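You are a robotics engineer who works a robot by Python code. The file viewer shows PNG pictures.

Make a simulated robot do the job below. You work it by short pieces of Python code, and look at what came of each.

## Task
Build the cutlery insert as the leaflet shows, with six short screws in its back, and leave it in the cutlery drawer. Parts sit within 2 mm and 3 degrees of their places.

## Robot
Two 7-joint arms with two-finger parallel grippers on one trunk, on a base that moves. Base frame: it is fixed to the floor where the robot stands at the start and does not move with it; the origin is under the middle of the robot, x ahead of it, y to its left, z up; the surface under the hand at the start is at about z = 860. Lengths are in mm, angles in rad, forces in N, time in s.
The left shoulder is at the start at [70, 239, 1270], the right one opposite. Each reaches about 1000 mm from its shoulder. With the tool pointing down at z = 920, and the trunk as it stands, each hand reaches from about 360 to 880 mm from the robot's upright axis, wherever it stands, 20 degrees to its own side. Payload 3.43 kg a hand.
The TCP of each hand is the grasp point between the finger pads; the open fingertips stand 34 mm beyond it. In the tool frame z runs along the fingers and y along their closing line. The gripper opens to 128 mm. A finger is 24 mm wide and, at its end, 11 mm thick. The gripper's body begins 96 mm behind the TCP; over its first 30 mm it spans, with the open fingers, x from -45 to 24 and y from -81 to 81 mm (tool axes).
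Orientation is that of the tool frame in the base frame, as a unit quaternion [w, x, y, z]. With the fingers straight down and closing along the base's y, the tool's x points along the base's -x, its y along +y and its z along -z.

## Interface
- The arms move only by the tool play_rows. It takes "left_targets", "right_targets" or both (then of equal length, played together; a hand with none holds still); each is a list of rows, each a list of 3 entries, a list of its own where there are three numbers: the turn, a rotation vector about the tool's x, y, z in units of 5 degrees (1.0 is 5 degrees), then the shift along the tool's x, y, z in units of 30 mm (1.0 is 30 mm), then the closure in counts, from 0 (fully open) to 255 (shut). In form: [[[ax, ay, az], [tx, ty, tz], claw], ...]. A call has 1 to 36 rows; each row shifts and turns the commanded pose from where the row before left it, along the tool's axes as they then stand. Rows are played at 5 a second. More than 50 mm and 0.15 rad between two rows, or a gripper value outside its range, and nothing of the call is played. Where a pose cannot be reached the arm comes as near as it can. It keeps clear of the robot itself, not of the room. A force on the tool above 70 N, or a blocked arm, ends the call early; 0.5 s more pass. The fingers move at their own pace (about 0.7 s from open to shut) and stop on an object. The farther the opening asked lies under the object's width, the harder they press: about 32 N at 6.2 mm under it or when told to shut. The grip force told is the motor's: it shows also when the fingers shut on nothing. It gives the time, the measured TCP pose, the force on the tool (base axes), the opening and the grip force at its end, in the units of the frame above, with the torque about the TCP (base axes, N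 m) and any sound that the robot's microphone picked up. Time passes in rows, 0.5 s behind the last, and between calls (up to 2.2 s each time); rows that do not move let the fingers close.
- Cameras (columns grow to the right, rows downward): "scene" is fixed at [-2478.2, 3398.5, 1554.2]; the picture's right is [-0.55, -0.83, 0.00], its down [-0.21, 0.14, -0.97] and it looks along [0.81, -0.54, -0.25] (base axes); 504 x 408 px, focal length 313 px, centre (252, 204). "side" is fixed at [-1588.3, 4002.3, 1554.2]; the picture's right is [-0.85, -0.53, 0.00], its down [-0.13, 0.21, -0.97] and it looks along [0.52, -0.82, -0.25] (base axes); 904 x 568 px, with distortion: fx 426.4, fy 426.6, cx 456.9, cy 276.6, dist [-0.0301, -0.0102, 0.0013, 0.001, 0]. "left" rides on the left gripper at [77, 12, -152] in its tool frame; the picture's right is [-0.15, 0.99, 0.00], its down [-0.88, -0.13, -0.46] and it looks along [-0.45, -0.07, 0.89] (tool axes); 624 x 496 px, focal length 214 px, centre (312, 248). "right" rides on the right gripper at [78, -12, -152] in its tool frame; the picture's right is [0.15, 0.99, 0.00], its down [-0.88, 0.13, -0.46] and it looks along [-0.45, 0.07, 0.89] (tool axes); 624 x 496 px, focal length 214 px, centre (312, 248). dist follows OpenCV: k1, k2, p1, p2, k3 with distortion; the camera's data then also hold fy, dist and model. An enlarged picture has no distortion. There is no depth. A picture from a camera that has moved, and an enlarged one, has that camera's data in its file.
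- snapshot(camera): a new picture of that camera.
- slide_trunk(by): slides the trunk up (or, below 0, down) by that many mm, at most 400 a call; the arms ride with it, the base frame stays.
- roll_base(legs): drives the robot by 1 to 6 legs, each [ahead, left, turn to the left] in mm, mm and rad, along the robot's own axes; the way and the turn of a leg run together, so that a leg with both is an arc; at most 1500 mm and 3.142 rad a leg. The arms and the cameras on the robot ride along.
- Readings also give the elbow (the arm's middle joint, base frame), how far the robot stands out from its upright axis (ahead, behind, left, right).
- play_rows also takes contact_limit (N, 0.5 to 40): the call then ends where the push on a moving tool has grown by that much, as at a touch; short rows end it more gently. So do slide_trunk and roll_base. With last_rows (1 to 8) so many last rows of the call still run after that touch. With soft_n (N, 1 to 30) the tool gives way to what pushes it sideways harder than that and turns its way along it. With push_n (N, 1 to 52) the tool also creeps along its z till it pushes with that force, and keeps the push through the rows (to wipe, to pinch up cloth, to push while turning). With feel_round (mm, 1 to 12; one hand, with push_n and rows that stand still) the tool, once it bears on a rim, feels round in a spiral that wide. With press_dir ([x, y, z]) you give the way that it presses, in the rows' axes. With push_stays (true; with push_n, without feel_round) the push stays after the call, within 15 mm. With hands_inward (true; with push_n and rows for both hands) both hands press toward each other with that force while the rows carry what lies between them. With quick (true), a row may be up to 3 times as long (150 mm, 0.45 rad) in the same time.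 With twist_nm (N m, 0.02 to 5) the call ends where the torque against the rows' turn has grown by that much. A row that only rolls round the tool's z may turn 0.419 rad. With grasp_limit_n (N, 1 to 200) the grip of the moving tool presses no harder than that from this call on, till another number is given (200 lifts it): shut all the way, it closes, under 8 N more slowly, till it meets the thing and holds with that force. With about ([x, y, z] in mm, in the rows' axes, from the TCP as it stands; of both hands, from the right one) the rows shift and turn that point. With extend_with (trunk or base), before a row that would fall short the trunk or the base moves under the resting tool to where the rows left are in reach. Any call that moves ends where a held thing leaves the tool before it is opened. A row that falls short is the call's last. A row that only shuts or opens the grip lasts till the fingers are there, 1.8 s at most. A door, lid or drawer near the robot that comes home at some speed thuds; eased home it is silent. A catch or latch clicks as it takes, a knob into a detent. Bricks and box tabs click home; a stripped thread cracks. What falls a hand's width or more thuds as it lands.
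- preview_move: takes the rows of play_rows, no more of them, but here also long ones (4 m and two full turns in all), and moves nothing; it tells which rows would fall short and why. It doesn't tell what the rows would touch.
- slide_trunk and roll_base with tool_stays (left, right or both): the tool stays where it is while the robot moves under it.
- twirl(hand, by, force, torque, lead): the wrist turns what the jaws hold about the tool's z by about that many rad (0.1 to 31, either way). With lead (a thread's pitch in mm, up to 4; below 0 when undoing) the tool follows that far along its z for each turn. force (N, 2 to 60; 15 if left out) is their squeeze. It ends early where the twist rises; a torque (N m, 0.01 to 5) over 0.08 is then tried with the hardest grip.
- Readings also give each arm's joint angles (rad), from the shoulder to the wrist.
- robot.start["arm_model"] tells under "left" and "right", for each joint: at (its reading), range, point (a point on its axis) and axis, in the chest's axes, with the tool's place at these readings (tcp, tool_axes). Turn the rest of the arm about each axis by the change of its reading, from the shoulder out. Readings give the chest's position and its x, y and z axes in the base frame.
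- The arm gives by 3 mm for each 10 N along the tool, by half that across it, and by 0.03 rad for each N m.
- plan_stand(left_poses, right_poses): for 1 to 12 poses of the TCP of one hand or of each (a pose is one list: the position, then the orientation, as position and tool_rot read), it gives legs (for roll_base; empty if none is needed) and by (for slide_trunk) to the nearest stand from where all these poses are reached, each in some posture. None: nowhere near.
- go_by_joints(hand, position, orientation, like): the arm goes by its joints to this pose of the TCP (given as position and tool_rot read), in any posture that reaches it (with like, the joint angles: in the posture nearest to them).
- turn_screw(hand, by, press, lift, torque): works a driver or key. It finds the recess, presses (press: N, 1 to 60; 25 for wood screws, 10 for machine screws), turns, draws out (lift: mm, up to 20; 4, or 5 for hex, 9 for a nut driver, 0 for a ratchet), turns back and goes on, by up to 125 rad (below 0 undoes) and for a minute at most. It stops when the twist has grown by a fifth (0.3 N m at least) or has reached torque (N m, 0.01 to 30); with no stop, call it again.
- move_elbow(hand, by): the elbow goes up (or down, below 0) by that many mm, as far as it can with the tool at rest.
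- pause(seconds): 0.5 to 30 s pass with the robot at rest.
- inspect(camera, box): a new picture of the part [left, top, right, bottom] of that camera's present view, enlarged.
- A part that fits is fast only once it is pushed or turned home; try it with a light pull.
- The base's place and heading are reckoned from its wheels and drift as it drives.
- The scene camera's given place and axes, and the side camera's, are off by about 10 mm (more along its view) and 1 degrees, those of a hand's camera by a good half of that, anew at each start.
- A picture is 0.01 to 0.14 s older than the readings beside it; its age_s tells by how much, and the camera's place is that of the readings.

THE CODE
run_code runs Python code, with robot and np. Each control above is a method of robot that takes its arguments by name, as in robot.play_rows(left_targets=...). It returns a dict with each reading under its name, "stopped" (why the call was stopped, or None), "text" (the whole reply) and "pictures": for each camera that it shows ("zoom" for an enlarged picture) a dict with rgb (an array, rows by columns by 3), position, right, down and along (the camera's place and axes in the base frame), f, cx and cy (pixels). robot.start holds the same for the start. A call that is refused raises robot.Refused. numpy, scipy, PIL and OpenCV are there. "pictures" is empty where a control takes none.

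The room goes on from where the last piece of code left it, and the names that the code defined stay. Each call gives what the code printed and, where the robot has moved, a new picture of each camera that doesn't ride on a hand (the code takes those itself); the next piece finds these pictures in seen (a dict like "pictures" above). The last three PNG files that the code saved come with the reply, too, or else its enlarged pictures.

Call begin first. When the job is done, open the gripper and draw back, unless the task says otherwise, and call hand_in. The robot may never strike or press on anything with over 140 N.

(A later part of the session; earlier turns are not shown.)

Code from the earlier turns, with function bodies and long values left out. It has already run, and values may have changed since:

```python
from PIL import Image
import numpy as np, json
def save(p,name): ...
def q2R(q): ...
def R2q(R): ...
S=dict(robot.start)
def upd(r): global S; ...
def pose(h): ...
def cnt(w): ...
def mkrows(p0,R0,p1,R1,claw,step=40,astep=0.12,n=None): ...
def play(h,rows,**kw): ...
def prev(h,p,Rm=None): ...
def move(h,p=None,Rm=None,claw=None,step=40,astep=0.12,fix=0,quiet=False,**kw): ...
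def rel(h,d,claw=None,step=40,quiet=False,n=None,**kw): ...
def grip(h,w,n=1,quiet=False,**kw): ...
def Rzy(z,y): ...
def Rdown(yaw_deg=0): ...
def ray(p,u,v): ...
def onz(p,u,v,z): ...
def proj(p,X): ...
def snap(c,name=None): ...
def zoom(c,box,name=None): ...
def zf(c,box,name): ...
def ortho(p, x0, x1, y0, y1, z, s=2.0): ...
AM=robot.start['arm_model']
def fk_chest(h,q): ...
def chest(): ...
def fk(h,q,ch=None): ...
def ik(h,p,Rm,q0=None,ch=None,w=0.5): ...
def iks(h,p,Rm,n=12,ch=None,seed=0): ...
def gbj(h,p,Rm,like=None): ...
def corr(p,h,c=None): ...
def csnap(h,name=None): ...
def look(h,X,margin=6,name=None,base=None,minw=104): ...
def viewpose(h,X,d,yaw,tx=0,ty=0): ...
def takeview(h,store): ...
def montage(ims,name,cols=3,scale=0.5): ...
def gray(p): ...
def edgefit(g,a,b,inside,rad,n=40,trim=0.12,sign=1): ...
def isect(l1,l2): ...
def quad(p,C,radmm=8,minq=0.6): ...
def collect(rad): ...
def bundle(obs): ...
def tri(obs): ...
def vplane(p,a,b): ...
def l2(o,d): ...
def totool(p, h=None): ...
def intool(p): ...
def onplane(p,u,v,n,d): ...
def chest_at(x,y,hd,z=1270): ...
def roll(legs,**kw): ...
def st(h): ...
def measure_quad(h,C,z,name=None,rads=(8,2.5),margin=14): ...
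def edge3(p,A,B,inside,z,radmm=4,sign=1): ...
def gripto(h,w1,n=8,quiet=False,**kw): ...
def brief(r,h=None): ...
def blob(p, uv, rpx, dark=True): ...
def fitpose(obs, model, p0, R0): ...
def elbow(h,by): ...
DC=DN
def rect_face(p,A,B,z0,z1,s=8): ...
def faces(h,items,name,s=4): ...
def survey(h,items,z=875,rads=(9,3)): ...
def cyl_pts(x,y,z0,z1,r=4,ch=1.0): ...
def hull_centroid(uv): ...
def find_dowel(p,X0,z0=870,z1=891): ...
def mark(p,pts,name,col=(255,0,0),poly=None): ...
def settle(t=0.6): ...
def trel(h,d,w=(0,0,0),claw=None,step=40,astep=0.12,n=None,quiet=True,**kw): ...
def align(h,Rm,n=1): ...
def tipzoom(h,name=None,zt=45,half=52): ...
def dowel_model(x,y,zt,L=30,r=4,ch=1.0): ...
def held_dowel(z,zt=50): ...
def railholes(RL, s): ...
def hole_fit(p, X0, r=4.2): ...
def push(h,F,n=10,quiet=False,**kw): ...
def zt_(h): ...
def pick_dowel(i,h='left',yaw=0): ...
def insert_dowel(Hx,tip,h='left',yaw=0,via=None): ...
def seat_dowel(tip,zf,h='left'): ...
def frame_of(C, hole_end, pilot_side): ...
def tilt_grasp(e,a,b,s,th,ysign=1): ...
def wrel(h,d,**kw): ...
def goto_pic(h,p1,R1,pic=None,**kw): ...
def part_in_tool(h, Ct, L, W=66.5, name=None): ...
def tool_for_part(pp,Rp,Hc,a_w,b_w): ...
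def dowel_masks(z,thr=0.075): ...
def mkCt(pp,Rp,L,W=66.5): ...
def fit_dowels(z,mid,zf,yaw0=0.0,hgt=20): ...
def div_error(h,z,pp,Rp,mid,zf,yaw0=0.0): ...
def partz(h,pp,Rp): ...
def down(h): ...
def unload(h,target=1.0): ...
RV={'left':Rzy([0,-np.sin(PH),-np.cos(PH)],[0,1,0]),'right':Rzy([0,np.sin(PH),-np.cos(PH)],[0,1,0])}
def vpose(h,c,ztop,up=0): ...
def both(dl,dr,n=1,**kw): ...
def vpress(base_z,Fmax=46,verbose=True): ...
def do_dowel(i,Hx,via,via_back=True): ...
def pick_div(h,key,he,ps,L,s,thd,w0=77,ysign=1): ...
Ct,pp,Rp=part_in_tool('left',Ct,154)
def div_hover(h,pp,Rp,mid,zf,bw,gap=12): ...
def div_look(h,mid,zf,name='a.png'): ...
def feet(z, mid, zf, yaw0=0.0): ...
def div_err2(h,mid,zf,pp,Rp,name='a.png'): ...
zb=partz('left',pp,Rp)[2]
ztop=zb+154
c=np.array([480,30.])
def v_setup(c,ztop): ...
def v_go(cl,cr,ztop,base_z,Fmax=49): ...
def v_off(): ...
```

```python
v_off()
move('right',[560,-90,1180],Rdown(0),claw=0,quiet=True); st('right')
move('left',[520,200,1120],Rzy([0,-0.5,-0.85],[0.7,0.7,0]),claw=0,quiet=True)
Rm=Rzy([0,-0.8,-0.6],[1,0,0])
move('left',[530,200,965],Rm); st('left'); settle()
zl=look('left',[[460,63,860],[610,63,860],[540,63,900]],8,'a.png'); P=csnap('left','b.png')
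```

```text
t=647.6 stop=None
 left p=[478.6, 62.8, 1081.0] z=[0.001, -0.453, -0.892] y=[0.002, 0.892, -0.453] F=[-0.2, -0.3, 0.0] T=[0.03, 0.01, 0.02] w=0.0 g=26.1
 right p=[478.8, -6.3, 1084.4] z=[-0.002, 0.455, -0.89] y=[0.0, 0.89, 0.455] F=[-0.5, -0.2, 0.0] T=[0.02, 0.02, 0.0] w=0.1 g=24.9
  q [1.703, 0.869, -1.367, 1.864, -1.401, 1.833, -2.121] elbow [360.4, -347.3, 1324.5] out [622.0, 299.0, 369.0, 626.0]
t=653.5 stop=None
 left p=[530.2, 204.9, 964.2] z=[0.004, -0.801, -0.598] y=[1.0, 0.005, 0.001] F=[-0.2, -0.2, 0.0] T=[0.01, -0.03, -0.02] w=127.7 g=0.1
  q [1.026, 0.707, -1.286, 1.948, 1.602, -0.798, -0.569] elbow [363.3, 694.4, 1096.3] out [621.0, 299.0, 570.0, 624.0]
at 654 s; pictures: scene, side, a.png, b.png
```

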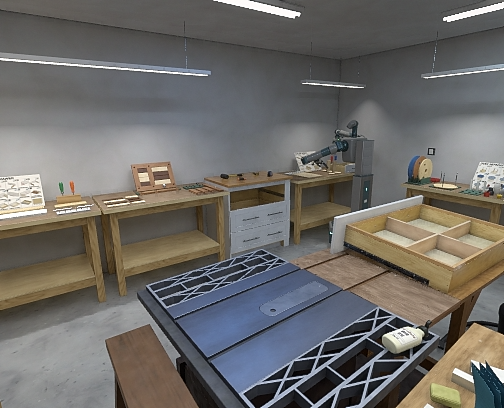

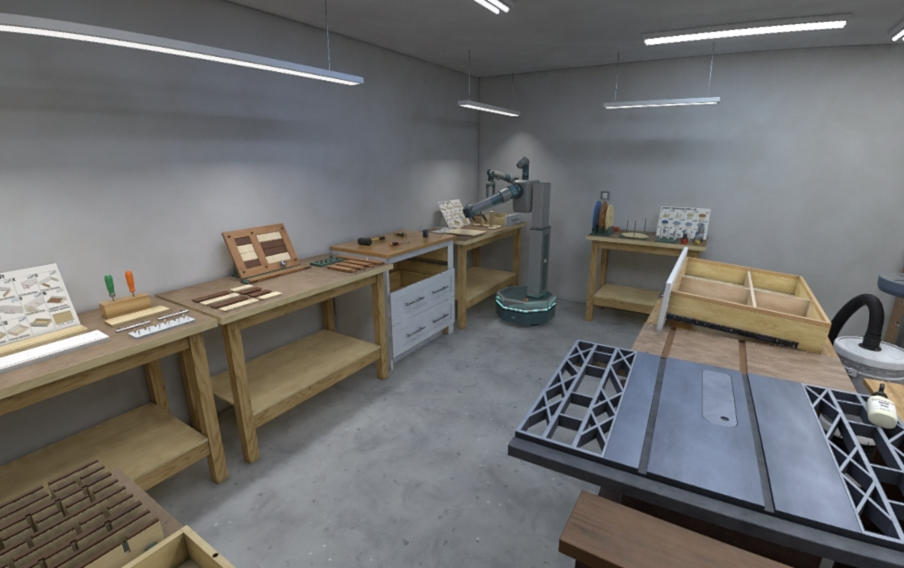

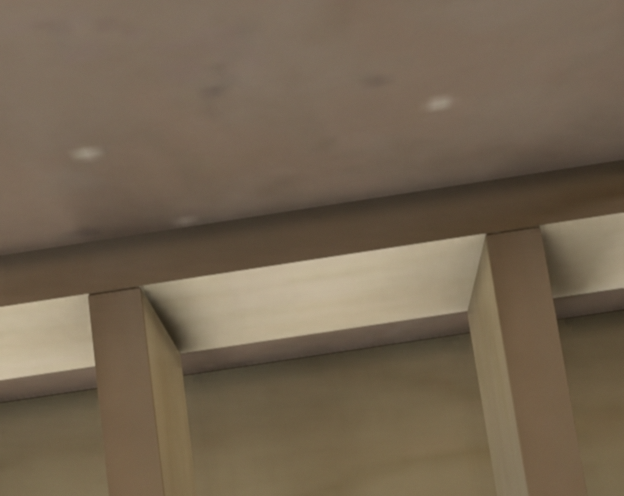

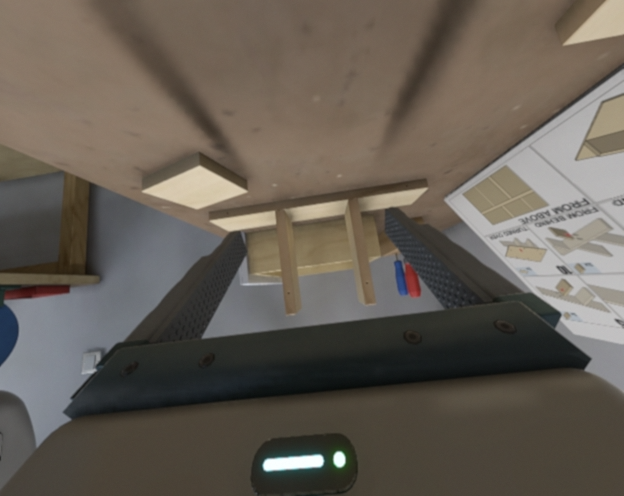

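```python
move('left',[530,260,1080],Rdown(-45),quiet=True); st('left')
s45=np.sqrt(.5)
qL=[1.7,0.3,-1.8,1.8,1.7,-1.3,0]; qR=[1.7,0.6,-1.7,1.8,-1.3,1.3,-1.8]
def chk(h,p,Rm,q0,ch=None):
    q,e1,e2=ik(h,np.array(p,float),Rm,q0,ch); rng=np.array(AM[h]['range']); print(h,np.round(p),q,'err',round(e1,1),round(e2,3),'margin',np.min(np.minimum(q-rng[:,0],rng[:,1]-q)).round(2),'elbow',np.round(fk(h,q,ch)[2][3])); return q
q=chk('left',[480,43,921],Rzy([0,-s45,-s45],[1,0,0]),qL)
for y in(200,260,320): chk('left',[480,y,906],Rzy([0,s45,-s45],[1,0,0]),q)
for y in(280,370): chk('right',[536,y,915],Rdown(0),qR)
for y in(130,180): chk('right',[536,y,1021],Rzy([0,1,0],[0,0,1]),[1.3,0.9,-1.6,1.9,0,0.6,-3])
for y in(130,180): chk('right',[536,y,1021],Rzy([0,1,0],[0,0,-1]),[1.3,0.9,-1.6,1.9,0,0.6,0])
```

```text
q [1.599, 0.422, -1.466, 1.92, 1.628, -1.677, 0.707] elbow [468.9, 585.6, 1282.6] out [622.0, 299.0, 451.0, 625.0]
left [480  43 921] [ 1.23  0.33 -1.67  1.89  1.18 -0.69  0.03] err 0.0 0.0 margin 0.63 elbow [ 456.  545. 1130.]
left [480 200 906] [ 1.51 -0.18 -2.07  1.48  1.63 -1.86  0.1 ] err 0.0 0.0 margin 0.14 elbow [ 479.  332. 1231.]
left [480 260 906] [ 1.56 -0.06 -2.12  1.64  1.62 -1.81  0.13] err 0.0 0.0 margin 0.2 elbow [ 490.  382. 1248.]
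left [480 320 906] [ 1.59  0.05 -2.17  1.77  1.59 -1.76  0.14] err 0.0 0.0 margin 0.25 elbow [ 494.  433. 1263.]
right [536 280 915] [ 1.55  0.07 -1.87  1.6  -1.6   1.27 -1.6 ] err 0.0 0.0 margin 0.47 elbow [ 493.  -40. 1252.]
right [536 370 915] [ 1.54 -0.14 -1.87  1.36 -1.54  1.28 -1.63] err 0.0 0.0 margin 0.26 elbow [ 483.   50. 1247.]
right [ 536  130 1021] [ 0.59  0.73 -0.8   1.78 -0.76  0.85 -2.99] err 0.0 0.0 margin 0.01 elbow [ 267. -311. 1003.]
right [ 536  180 1021] [ 0.67  0.69 -0.94  1.79 -0.76  0.72 -2.99] err 0.0 0.0 margin 0.01 elbow [ 295. -292. 1008.]
right [ 536  130 1021] [ 1.04  0.88 -1.5   1.78 -0.08  0.67 -0.42] err 0.0 0.0 margin 0.73 elbow [ 323. -350. 1118.]
right [ 536  180 1021] [ 1.03  0.79 -1.49  1.79 -0.11  0.57 -0.39] err 0.0 0.0 margin 0.72 elbow [ 345. -322. 1104.]
at 657 s; pictures: scene, side
```

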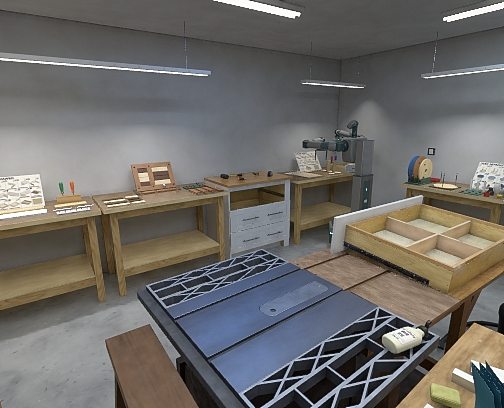

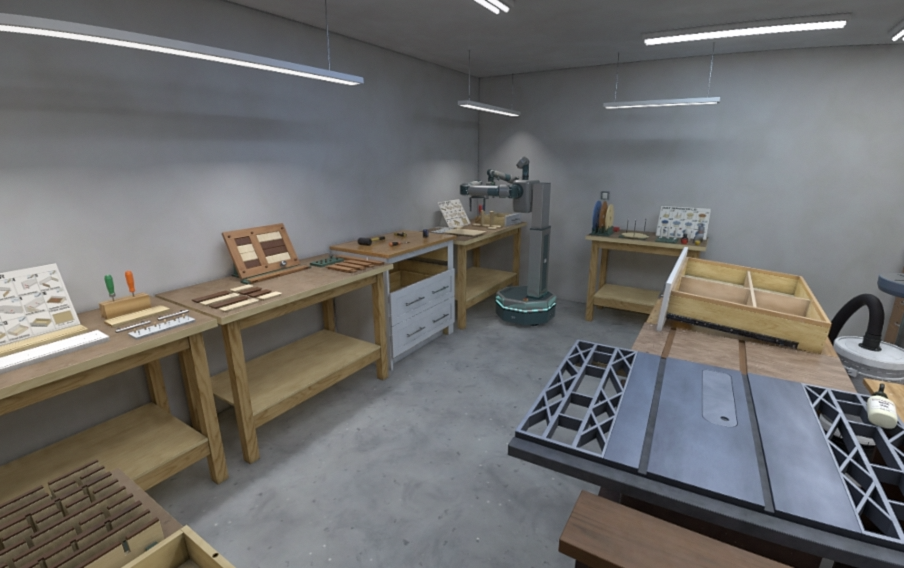

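```python
def flat_pick(h,key,he,ps,w0=78,zb=860):
    e,a,b,Ld=frame_of(DC[key],he,ps); c=DC[key].mean(0); Rm=Rzy([0,0,-1],np.cross([0,0,1],a))
    move(h,np.r_[c[:2],zb+150],Rm,claw=cnt(95),quiet=True); move(h,np.r_[c[:2],zb+75],Rm,fix=1,quiet=True); settle()
    C,zr,ok=measure_quad(h,DC[key],zb+15,'a.png',rads=(7,2.5),margin=25); print((C-DC[key]).ravel(),ok); assert all(ok)
    e,a,b,Ld=frame_of(C,he,ps); c=C.mean(0); Rm=Rzy([0,0,-1],np.cross([0,0,1],a))
    goto_pic(h,np.r_[c[:2],zb+54],Rm,zr,step=10,claw=cnt(w0))
    r=trel(h,[0,0,18],step=1.5,contact_limit=3,quiet=False); assert not r['stopped']
    gripto(h,65,5,quiet=True); r=gripto(h,50,2,quiet=True); print(r[h+'_width'])
    trel(h,[0,0,-70],step=15)
def flat_put(h,xy,zb,yaw=0):
    move(h,np.r_[xy,zb+110],Rdown(yaw),quiet=True); move(h,np.r_[xy,zb+46],Rdown(yaw),fix=1,quiet=True)
    r=trel(h,[0,0,18],step=1,contact_limit=3,quiet=False)
    gripto(h,85,4,quiet=True); trel(h,[0,0,-70],step=15)
flat_pick('left','S1',0,3)
flat_put('left',[445,535],882); settle(); P=csnap('left','b.png')
```

```text
[ 3.99 -2.87  0.    3.67 -2.61  0.    3.8  -2.5   0.    4.11 -2.85  0.  ] [True, True, True, True]
t=665.3 stop=None
 left p=[410.1, 153.7, 895.6] z=[0.003, 0.005, -1.0] y=[-0.301, 0.954, 0.003] F=[0.6, 0.5, 0.0] T=[-0.02, -0.01, 0.02] w=77.7 g=0.1
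65.6
t=679.5 stop=stopped in row 16 (left hand): the force on the tool changed by as much as was asked; the 
 left p=[442.1, 530.4, 917.1] z=[0.004, 0.002, -1.0] y=[-0.006, 1.0, 0.002] F=[0.4, -0.1, 0.0] T=[0.06, -0.04, 0.0] w=65.6 g=31.3
at 684 s; pictures: scene, side, a.png, b.png
```

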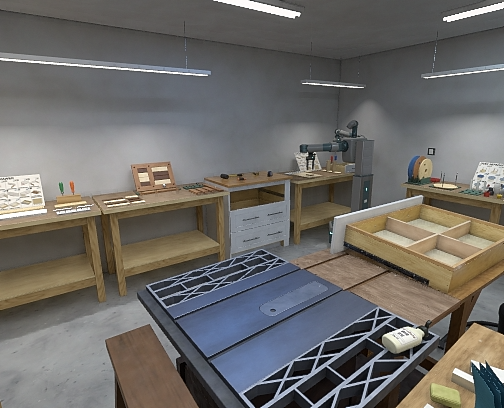

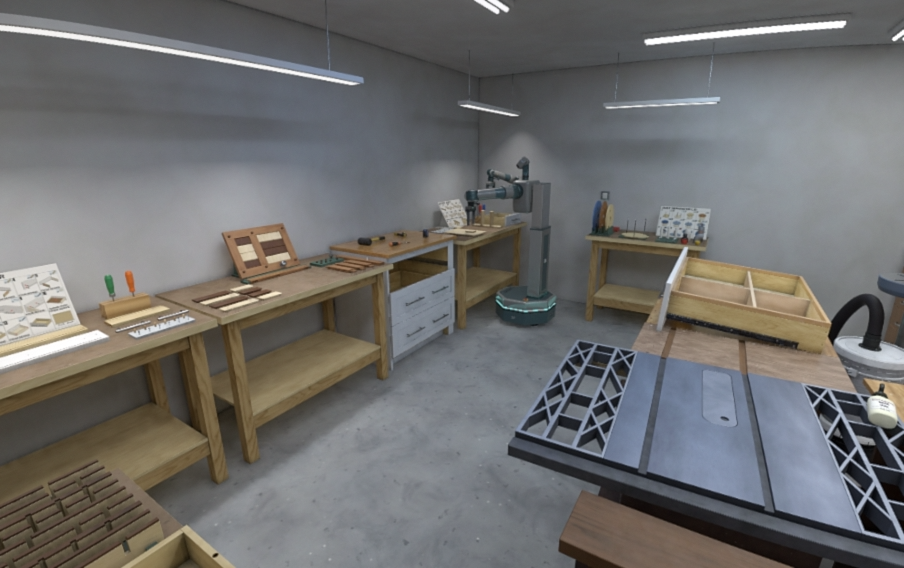

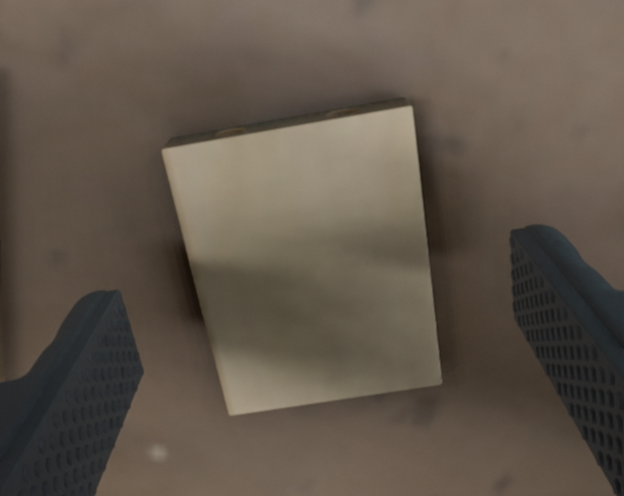

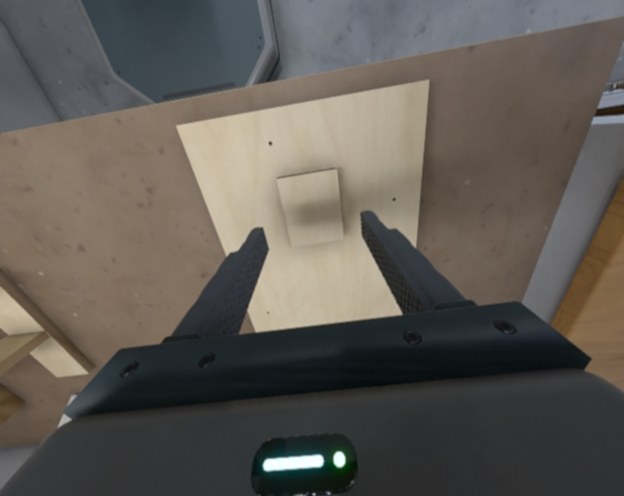

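```python
e,a,b,Ld=frame_of(DC['S2'],1,0); c=DC['S2'].mean(0); Rm=Rzy([0,0,-1],np.cross([0,0,1],a)); print(c,Rm)
move('left',[680,320,1010],Rm,claw=cnt(78),quiet=True); move('left',[c[0]-2,c[1],945],Rm,fix=1); settle()
C,zr,ok=measure_quad('left',DC['S2'],875,'a.png',rads=(7,2.5),margin=40); print(C,ok)
```

```text
[724.46 293.21 875.  ] [[ 0.01  1.    0.  ]
 [ 1.   -0.01  0.  ]
 [ 0.    0.   -1.  ]]
t=689.9 stop=None
 left p=[721.7, 293.1, 943.0] z=[0.001, -0.004, -1.0] y=[1.0, -0.014, 0.001] F=[0.1, -0.1, 0.2] T=[-0.02, 0.0, 0.03] w=78.4 g=0.1
[[686.89 252.17 875.  ]
 [687.88 335.32 875.  ]
 [754.4  334.49 875.  ]
 [753.44 251.41 875.  ]] [True, True, True, True]
at 690 s; pictures: scene, side, a.png
```

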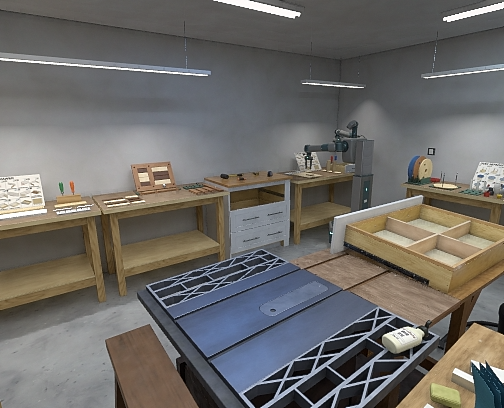

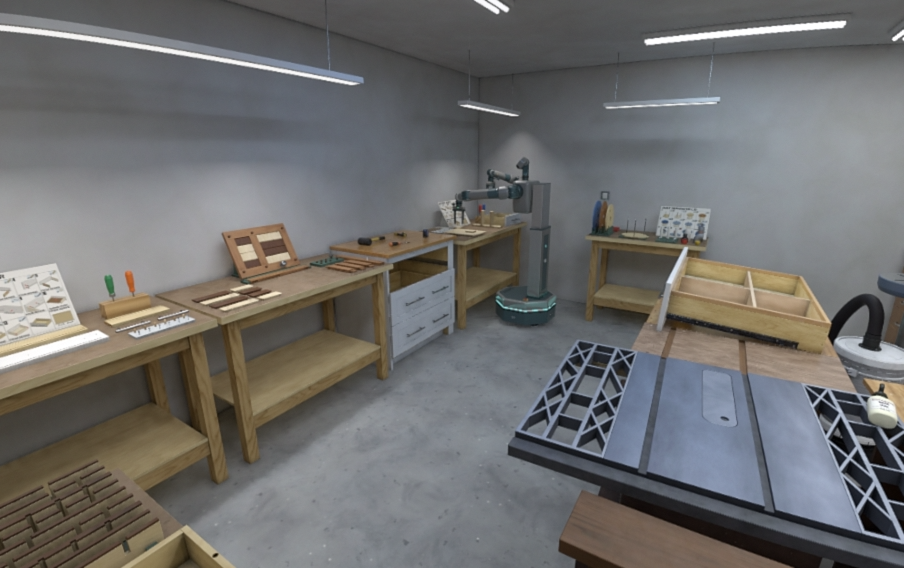

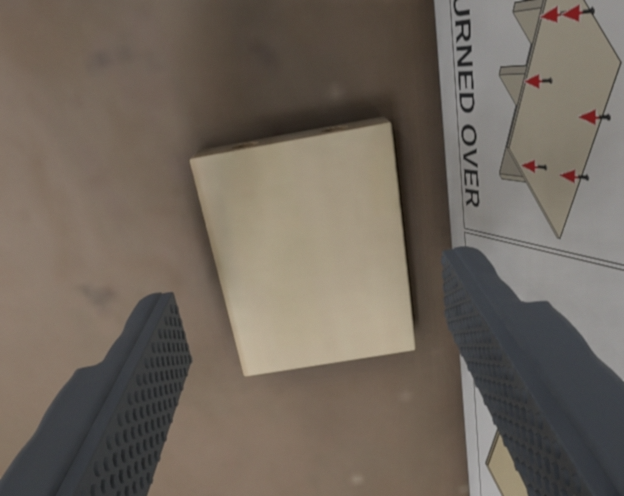

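```python
print(onz(zr,450,240,862),onz(zr,460,360,862))
c=C.mean(0); e,a,b,Ld=frame_of(C,1,0); Rm=Rzy([0,0,-1],np.cross([0,0,1],a))
goto_pic('left',np.r_[c[0]-1,c[1],915],Rm,zr,step=10,claw=cnt(75))
r=trel('left',[0,0,18],step=1.2,contact_limit=2.5,quiet=False)
if not r['stopped']:
    gripto('left',65,5,quiet=True); r=gripto('left',50,2,quiet=True); print(r['left_width'])
    wrel('left',[-25,0,70],step=15)
    flat_put('left',[560,535],882); settle(); P=csnap('left','b.png')
```

```text
[771.94 287.55 862.  ] [771.82 236.55 862.  ]
t=695.1 stop=None
 left p=[720.0, 294.2, 896.8] z=[0.001, 0.007, -1.0] y=[1.0, -0.014, 0.001] F=[0.3, -0.3, -0.4] T=[0.0, 0.04, -0.04] w=75.4 g=0.1
65.4
t=709.4 stop=stopped in row 13 (left hand): the force on the tool changed by as much as was asked; the 
 left p=[561.4, 533.8, 918.3] z=[0.002, 0.004, -1.0] y=[-0.006, 1.0, 0.004] F=[-0.3, 0.5, 0.1] T=[-0.08, 0.0, 0.01] w=65.4 g=30.8
at 713 s; pictures: scene, side, b.png
```

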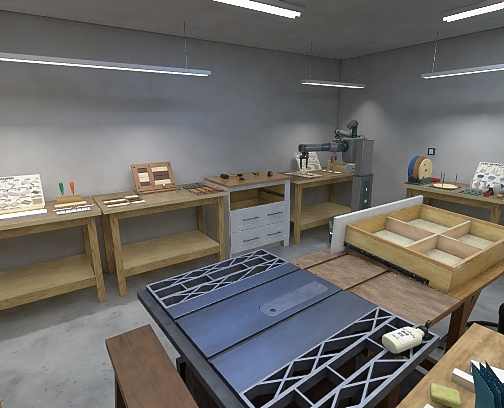

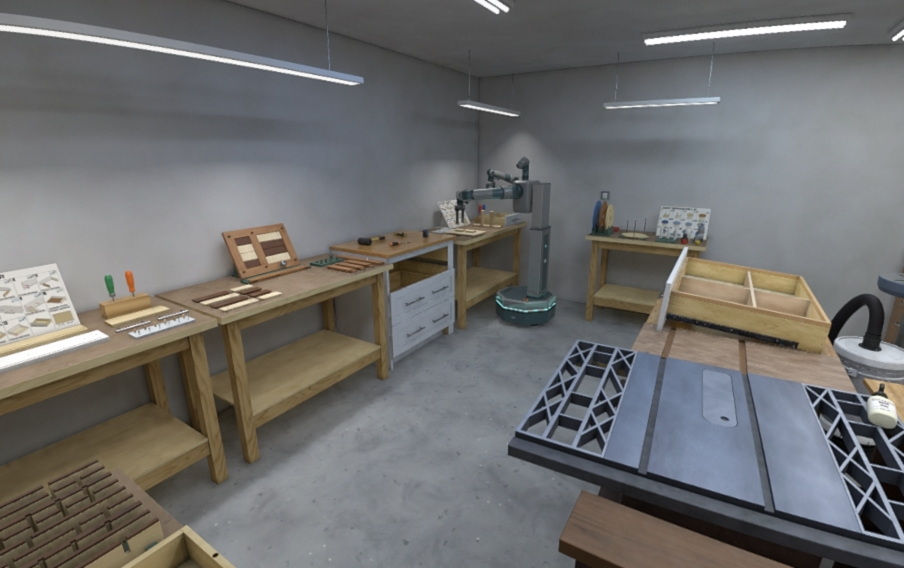

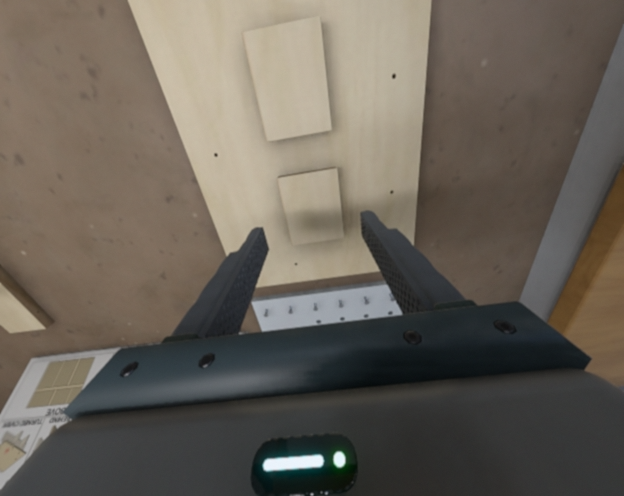

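```python
Rg=Rzy([0,-s45,-s45],[1,0,0]); pg=np.array([480,43.4,921.4])
move('left',[500,300,1050],Rzy([0,-0.4,-0.9],[0.7,0.7,0]),claw=cnt(50),quiet=True)
move('left',pg-80*Rg[:,2],Rg,fix=1); st('left'); settle()
Cq=np.array([[472.5,63,880],[487.5,63,880],[487.5,63,1000],[472.5,63,1000]])
z=look('left',Cq,20); mark(z,Cq,'a.png');
```

```text
t=718.7 stop=None
 left p=[481.0, 99.7, 976.3] z=[0.002, -0.707, -0.707] y=[1.0, 0.002, 0.001] F=[0.1, 0.0, 0.3] T=[0.0, -0.01, 0.0] w=50.4 g=0.1
  q [1.241, 0.473, -1.515, 2.042, 1.276, -0.833, -0.021] elbow [440.2, 602.8, 1138.8] out [622.0, 299.0, 470.0, 624.0]
at 719 s; pictures: scene, side, a.png
```

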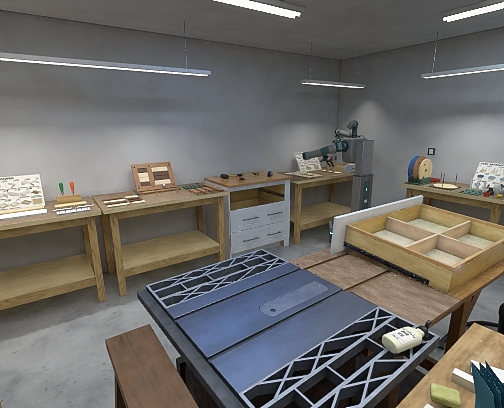

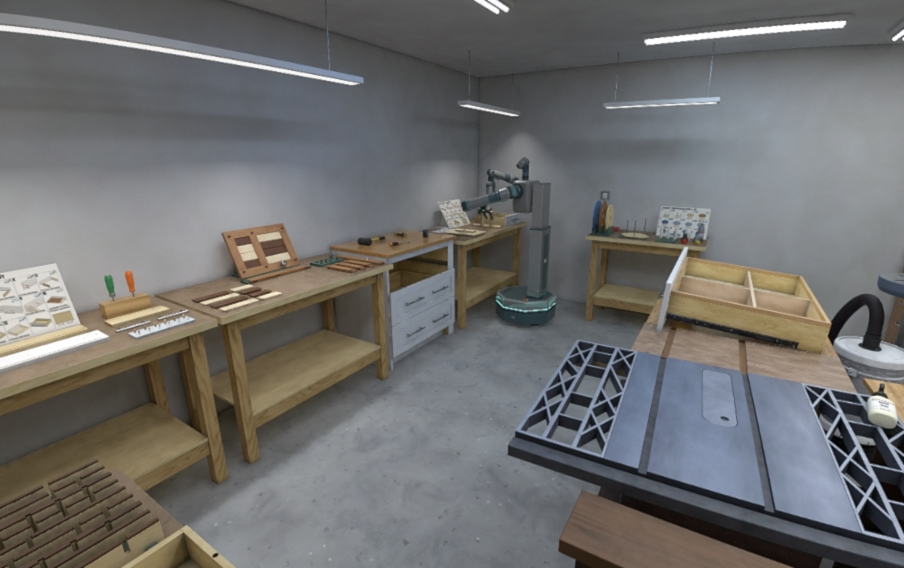

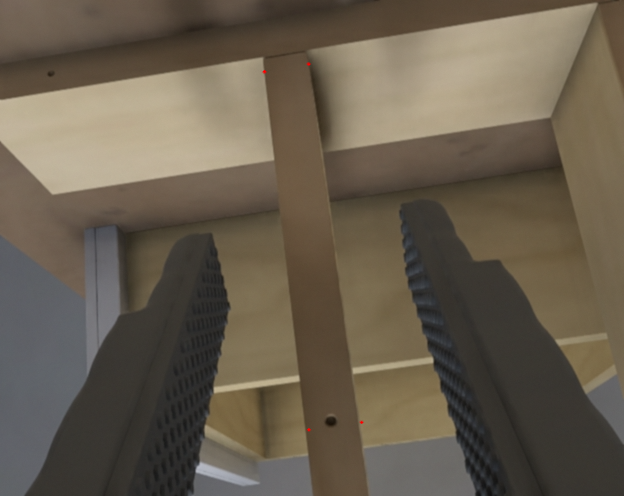

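```python
r=goto_pic('left',pg+[-0.5,0,0],Rg,z,step=10,contact_limit=4,quiet=False)
if not r['stopped']:
    gripto('left',15,6,quiet=True); gripto('left',0,2)
    z0=csnap('left')
    wrel('left',[0,0,15],step=3,quiet=False); settle(); brief(S,'left')
    z1=csnap('left'); Image.fromarray(np.hstack([z0['rgb'],z1['rgb']])).save('a.png')
```

```text
t=723.1 stop=None
 left p=[480.1, 41.3, 920.2] z=[0.0, -0.706, -0.708] y=[1.0, 0.0, 0.0] F=[-0.4, 0.3, 0.0] T=[0.0, -0.02, -0.02] w=50.4 g=0.1
t=726.4 stop=None
 left p=[480.6, 41.6, 920.7] z=[0.004, -0.707, -0.707] y=[1.0, 0.003, 0.003] F=[-0.3, 0.3, 0.1] T=[0.14, 0.11, -0.03] w=15.0 g=24.6
 extra {'left_mean force': [0.37, 0.34, 0.56], 'right_mean force': [-0.1, -0.06, 0.17]}
t=727.9 stop=None
 left p=[479.1, 43.6, 934.9] z=[-0.001, -0.707, -0.707] y=[1.0, 0.001, -0.002] F=[-0.8, 0.9, -4.0] T=[0.03, 0.21, 0.02] w=15.0 g=24.4
t=728.5 stop=None
 left p=[479.2, 43.5, 935.1] z=[-0.001, -0.707, -0.707] y=[1.0, 0.001, -0.002] F=[0.3, -1.1, -4.1] T=[0.05, 0.21, 0.03] w=15.0 g=24.0
 extra {'left_mean force': [-0.22, 0.17, -3.79], 'right_mean force': [-0.15, 0.0, 0.05]}
at 728 s; pictures: scene, side, a.png
```

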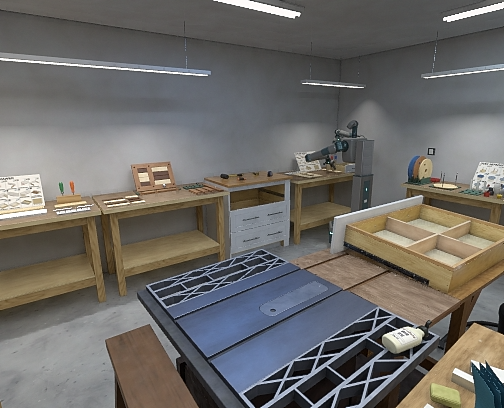

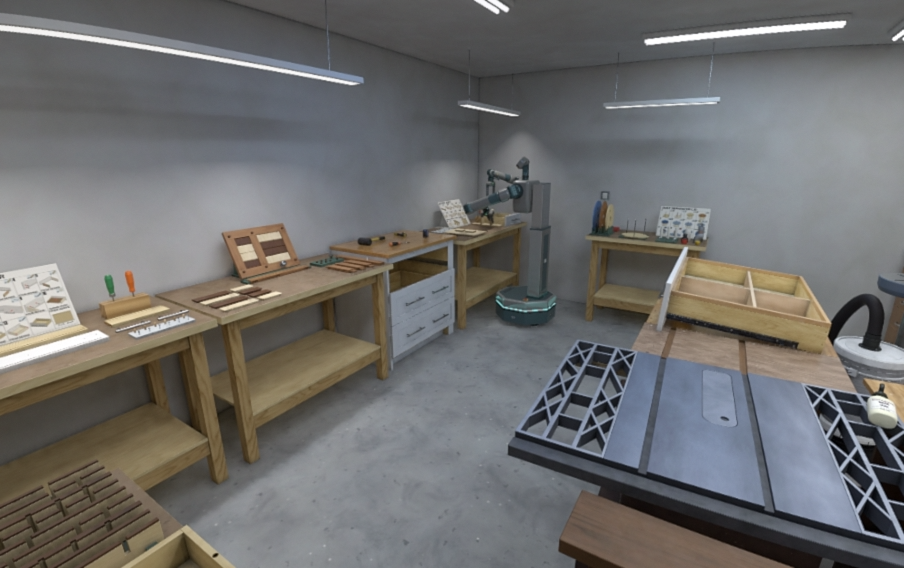

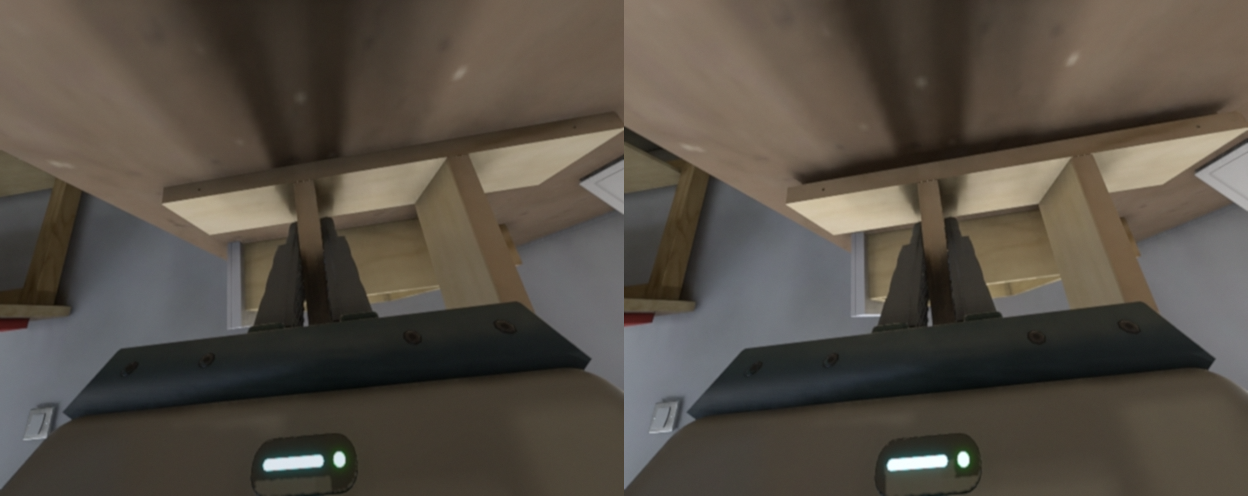

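```python
Rf=Rzy([0,s45,-s45],[1,0,0])
move('left',[480,120,1000],Rg,step=25,quiet=True); move('left',[480,290,1000],Rg,step=25,quiet=True); st('left')
print(prev('left',[480,290,1000],Rf))
move('left',[480,290,1000],Rf,astep=0.08); st('left')
move('left',[480,290,922],Rf,step=15,fix=1); st('left'); settle()
z1=csnap('left','a.png')
r=wrel('left',[0,0,-24],step=1,contact_limit=5,quiet=False)
```

```text
q [1.244, 0.937, -1.461, 2.176, 1.646, -0.822, -0.473] elbow [325.3, 764.5, 1182.4] out [622.0, 299.0, 638.0, 623.0]
every row is in reach
t=737.3 stop=None
 left p=[478.8, 285.8, 1000.1] z=[0.006, 0.705, -0.709] y=[1.0, -0.006, 0.002] F=[0.1, 0.2, -3.1] T=[-0.05, 0.28, 0.06] w=15.0 g=24.3
  q [1.785, 0.005, -2.091, 1.817, 1.777, -1.796, 0.134] elbow [486.5, 411.2, 1344.5] out [622.0, 299.0, 309.0, 625.0]
t=740.0 stop=None
 left p=[480.9, 291.3, 922.3] z=[0.004, 0.707, -0.707] y=[1.0, -0.003, 0.003] F=[-0.2, -0.2, -3.5] T=[-0.1, 0.23, 0.0] w=15.0 g=23.8
  q [1.677, -0.028, -2.183, 1.756, 1.689, -1.723, 0.148] elbow [489.2, 402.0, 1290.8] out [622.0, 299.0, 307.0, 624.0]
t=745.3 stop=stopped in row 21 (left hand): the force on the tool changed by as much as was asked; the 
 left p=[480.8, 292.2, 903.4] z=[0.003, 0.706, -0.708] y=[1.0, -0.002, 0.002] F=[-0.4, 0.2, -3.0] T=[-0.04, 0.21, 0.01] w=15.0 g=24.5
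at 745 s; pictures: scene, side, a.png
```

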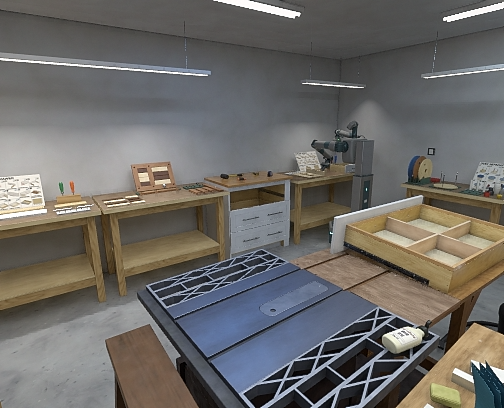

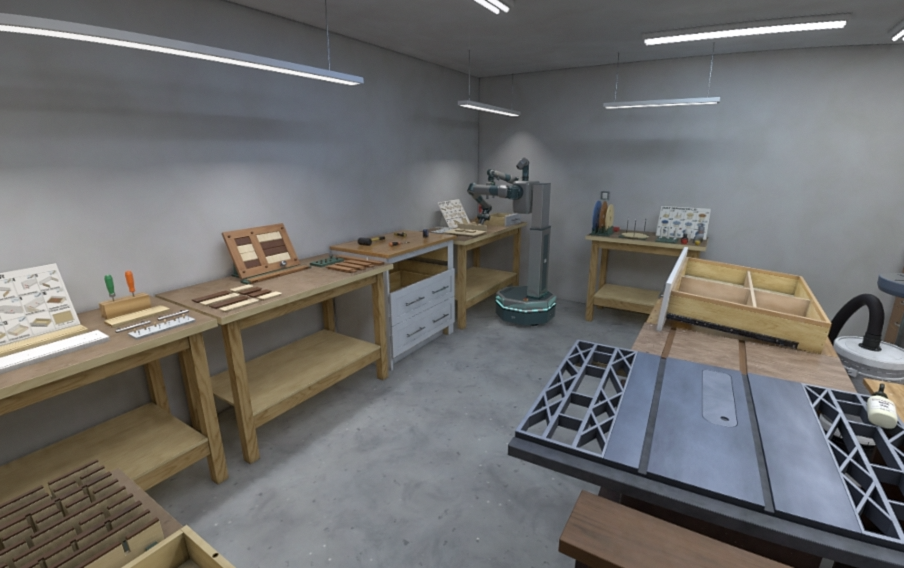

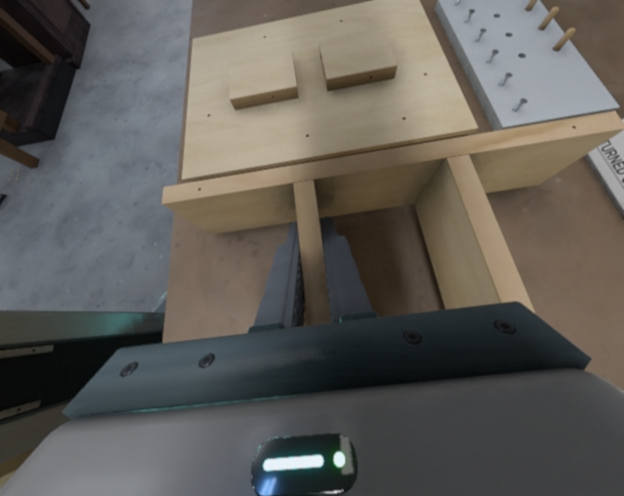

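```python
wrel('left',[0,0,-0.7]); gripto('left',50,4,quiet=True); trel('left',[0,0,-90],step=20)
move('left',[520,400,1100],Rdown(-45),quiet=True); move('left',[520,620,1120],Rdown(0),quiet=True); st('left')
move('right',[550,100,1120],Rdown(-90),claw=cnt(55),quiet=True); st('right')
Rg=Rdown(-180); print(prev('right',[536,345,1000],Rg))
move('right',[536,345,1000],Rg,fix=1); st('right'); settle()
Cq=np.array([[371,338,926.5],[705,338,926.5],[705,353,926.5],[371,353,926.5]])
P=csnap('right'); mark(P,Cq,'a.png');
```

```text
q [2.063, 1.162, -1.953, 1.93, 1.772, -1.573, 0.737] elbow [242.0, 818.7, 1350.2] out [622.0, 299.0, 701.0, 623.0]
  q [1.752, 0.522, -1.573, 1.883, -1.398, 1.607, -0.208] elbow [445.8, -226.8, 1338.5] out [622.0, 299.0, 702.0, 488.0]
every row is in reach
t=763.0 stop=None
 right p=[537.9, 346.6, 1001.1] z=[0.0, -0.002, -1.0] y=[0.0, -1.0, 0.002] F=[0.1, -0.3, 0.6] T=[0.01, 0.0, -0.01] w=54.9 g=0.0
  q [1.62, -0.045, -1.73, 1.506, -1.517, 1.41, 1.541] elbow [489.7, 14.0, 1287.8] out [644.0, 299.0, 704.0, 299.0]
at 764 s; pictures: scene, side, a.png
```

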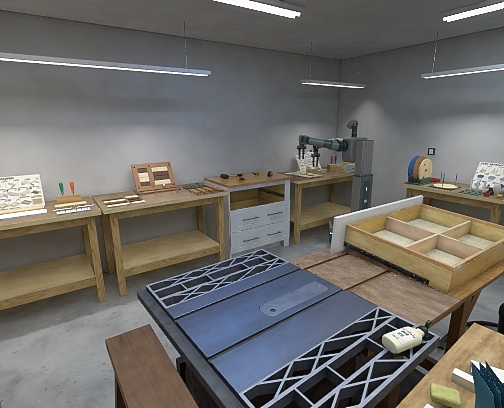

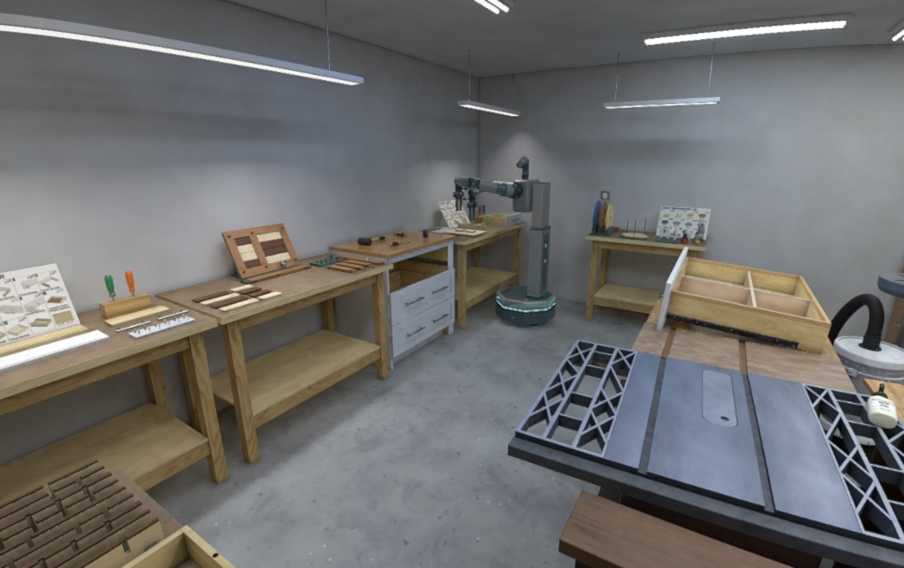

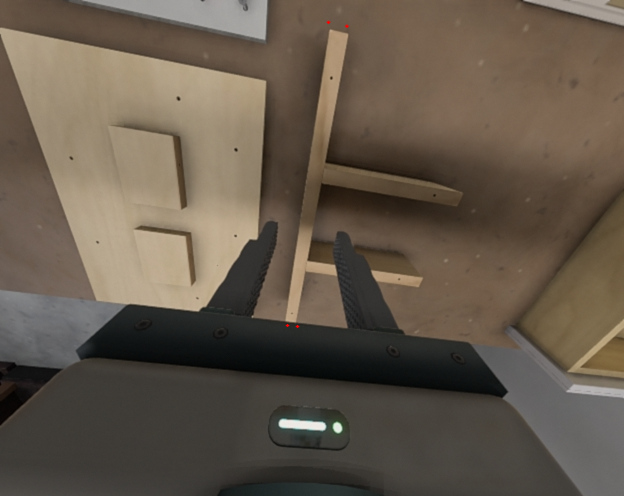

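```python
for uv in [(178,98.5),(72,158),(97.5,242),(236,149.5),(235.5,236),(265.5,80),(0,28)]: print(onz(P,*uv,882))
for uv in [(331.5,78),(434.5,195),(331,29),(349,33),(292,314)]: print('frame',onz(P,*uv,926.5))
goto_pic('right',[534,345,965],Rg,P,step=15); settle(); P=csnap('right')
z=look('right',[[560,338,926.5],[690,353,926.5]],15,'a.png')
eA=edge3(z,[610,337.5,926.5],np.array([690,337.5,926.5]),[650,345,926.5],926.5); eB=edge3(z,[610,352.5,926.5],np.array([690,352.5,926.5]),[650,345,926.5],926.5); print(eA,eB,totool(z)[0])
```

```text
[638.21 500.95 882.  ]
[558.92 632.85 882.  ]
[446.92 635.57 882.  ]
[597.19 440.15 882.  ]
[484.95 441.84 882.  ]
[668.18 409.31 882.  ]
[670.14 660.4  882.  ]
frame [670.47 343.92 926.5 ]
frame [587.34 213.88 926.5 ]
frame [701.38 350.29 926.5 ]
frame [701.23 335.42 926.5 ]
frame [394.47 348.7  926.5 ]
(array([653.84, 335.59, 926.5 ]), array([ 1.  , -0.02,  0.  ]), np.float64(1.0)) (array([653.9 , 351.26, 926.5 ]), array([ 1.  , -0.02,  0.  ]), np.float64(1.0)) [533.15 344.29 965.42]
at 765 s; pictures: scene, side, a.png
```

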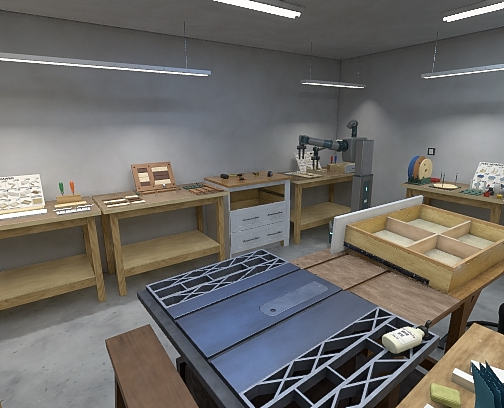

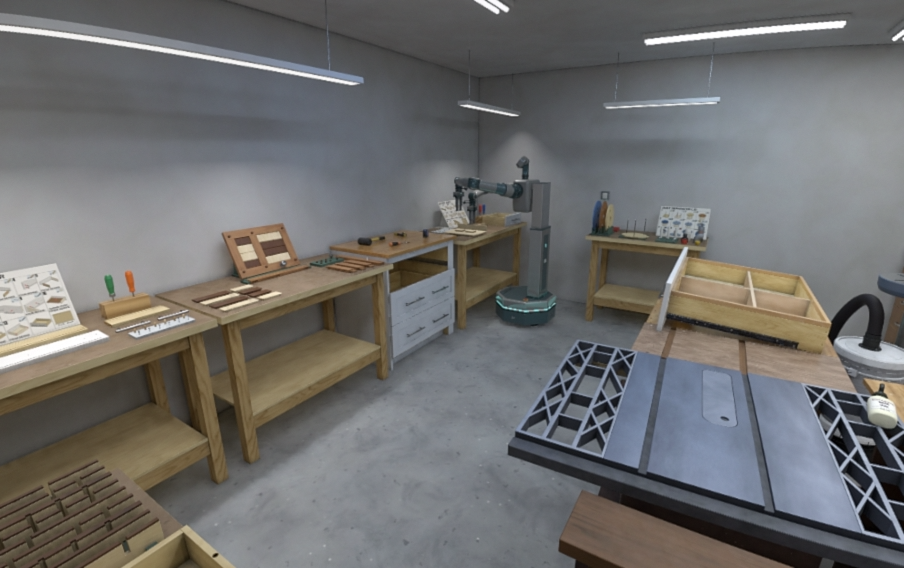

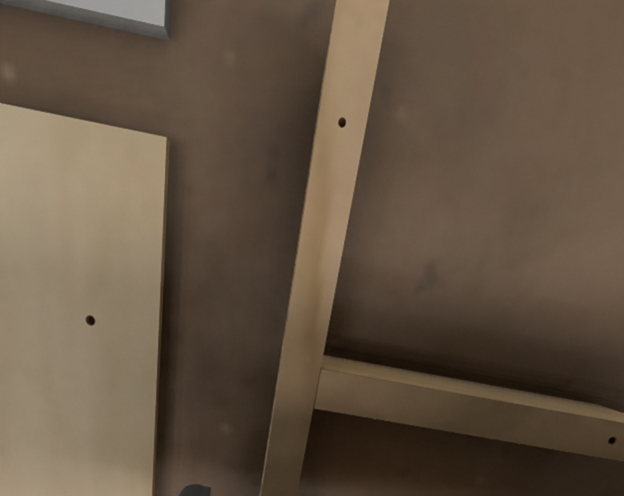

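```python
Rg=Rdown(-181.1)
r=goto_pic('right',[534,345.8,905],Rg,z,step=8,contact_limit=4,quiet=False)
if not r['stopped']:
    gripto('right',15,6,quiet=True); gripto('right',0,2)
    wrel('right',[0,0,15],step=3); settle(); brief(S,'right')
    move('right',[534,330,1090],Rg,step=20); st('right')
    Rh=Rzy([0,1,0],[0,0,-1]); print(prev('right',[534,230,1090],Rh))
```

```text
t=768.2 stop=None
 right p=[537.3, 349.1, 905.1] z=[0.0, 0.004, -1.0] y=[-0.024, -1.0, -0.004] F=[-0.2, 0.2, -1.0] T=[0.0, 0.0, -0.01] w=54.9 g=0.0
t=772.0 stop=None
 right p=[537.5, 348.8, 904.9] z=[-0.004, 0.0, -1.0] y=[-0.022, -1.0, 0.0] F=[-0.1, 0.4, 0.3] T=[0.24, 0.09, 0.12] w=14.8 g=31.9
 extra {'left_mean force': [-0.06, 0.03, 0.01], 'right_mean force': [-0.63, -0.11, 0.68]}
t=774.3 stop=None
 right p=[537.8, 348.4, 917.7] z=[-0.006, 0.004, -1.0] y=[-0.022, -1.0, -0.004] F=[0.6, 0.5, -4.4] T=[0.13, -0.02, 0.02] w=14.8 g=31.6
 extra {'left_mean force': [-0.13, 0.03, 0.05], 'right_mean force': [-0.04, 0.01, -4.36]}
t=776.7 stop=None
 right p=[532.9, 329.3, 1089.4] z=[0.002, -0.004, -1.0] y=[-0.022, -1.0, 0.004] F=[0.3, 0.2, -4.4] T=[0.11, -0.01, 0.01] w=14.8 g=32.2
  q [1.735, 0.0, -1.63, 1.555, -1.412, 1.515, 1.571] elbow [486.0, -7.3, 1339.4] out [640.0, 299.0, 704.0, 299.0]
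every row is in reach
at 777 s; pictures: scene, side
```

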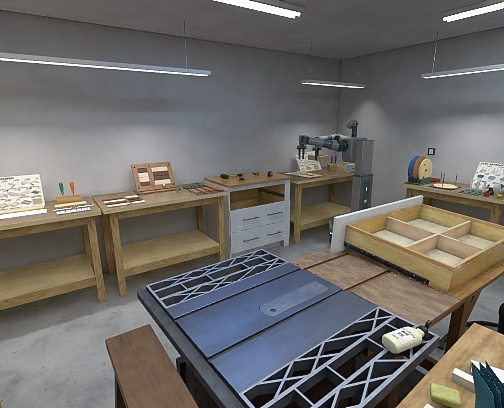

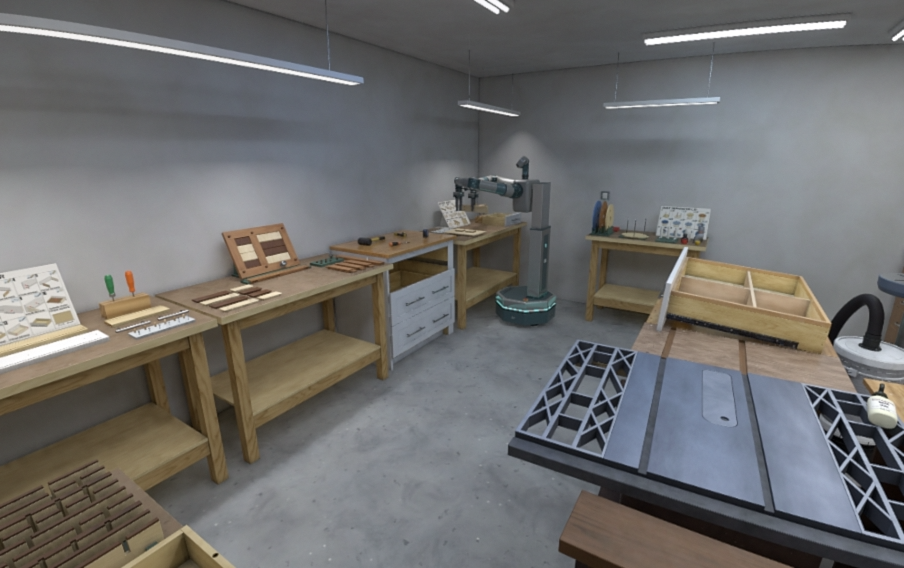

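```python
move('right',[534,270,1090],Rzy([0,s45,-s45],[0,-s45,-s45]),astep=0.08,step=20); st('right')
move('right',[534,215,1090],Rh,astep=0.08,step=20); st('right')
if S['right_elbow'][2]<1180: elbow('right',1200-S['right_elbow'][2])
move('right',[534,205,1040],Rh,step=10,fix=1); st('right')
```

```text
t=779.4 stop=None
 right p=[532.9, 271.8, 1091.0] z=[-0.005, 0.703, -0.711] y=[0.002, -0.711, -0.703] F=[0.1, 0.5, -3.7] T=[0.07, -0.02, -0.01] w=14.8 g=31.7
  q [1.431, 0.511, -1.415, 1.957, -1.529, 0.923, 1.389] elbow [450.0, -223.6, 1222.1] out [641.0, 299.0, 703.0, 490.0]
t=782.0 stop=stopped in row 10 (right hand): the arm was blocked (forearm on something outside); the co
 right p=[535.7, 217.4, 1090.4] z=[0.004, 0.998, -0.058] y=[0.004, -0.058, -0.998] F=[0.3, -0.5, -4.6] T=[-0.02, -0.01, -0.02] w=14.8 g=31.6
 extra {'the right forearm leant on something, up to 31 N': '', 'stops so far': 2}
  q [0.803, 0.667, -0.963, 1.925, -0.99, 0.63, 0.506] elbow [330.4, -281.4, 1038.0] out [642.0, 299.0, 703.0, 564.0]
right elbow [387.2, -314.2, 1197.5] [1.356, 0.761, -1.745, 1.927, 0.192, 0.393, -0.518] None {'the right forearm leant on something, up to 11 N': ''}
t=787.0 stop=None
 right p=[534.0, 206.4, 1038.0] z=[-0.003, 1.0, 0.0] y=[0.0, 0.0, -1.0] F=[-0.7, 0.3, -4.2] T=[-0.02, -0.02, 0.0] w=14.8 g=32.1
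 extra {'stops so far': 2}
  q [1.189, 0.756, -1.682, 1.838, 0.175, 0.503, -0.618] elbow [371.6, -309.7, 1145.3] out [642.0, 299.0, 702.0, 583.0]
at 787 s; pictures: scene, side
```

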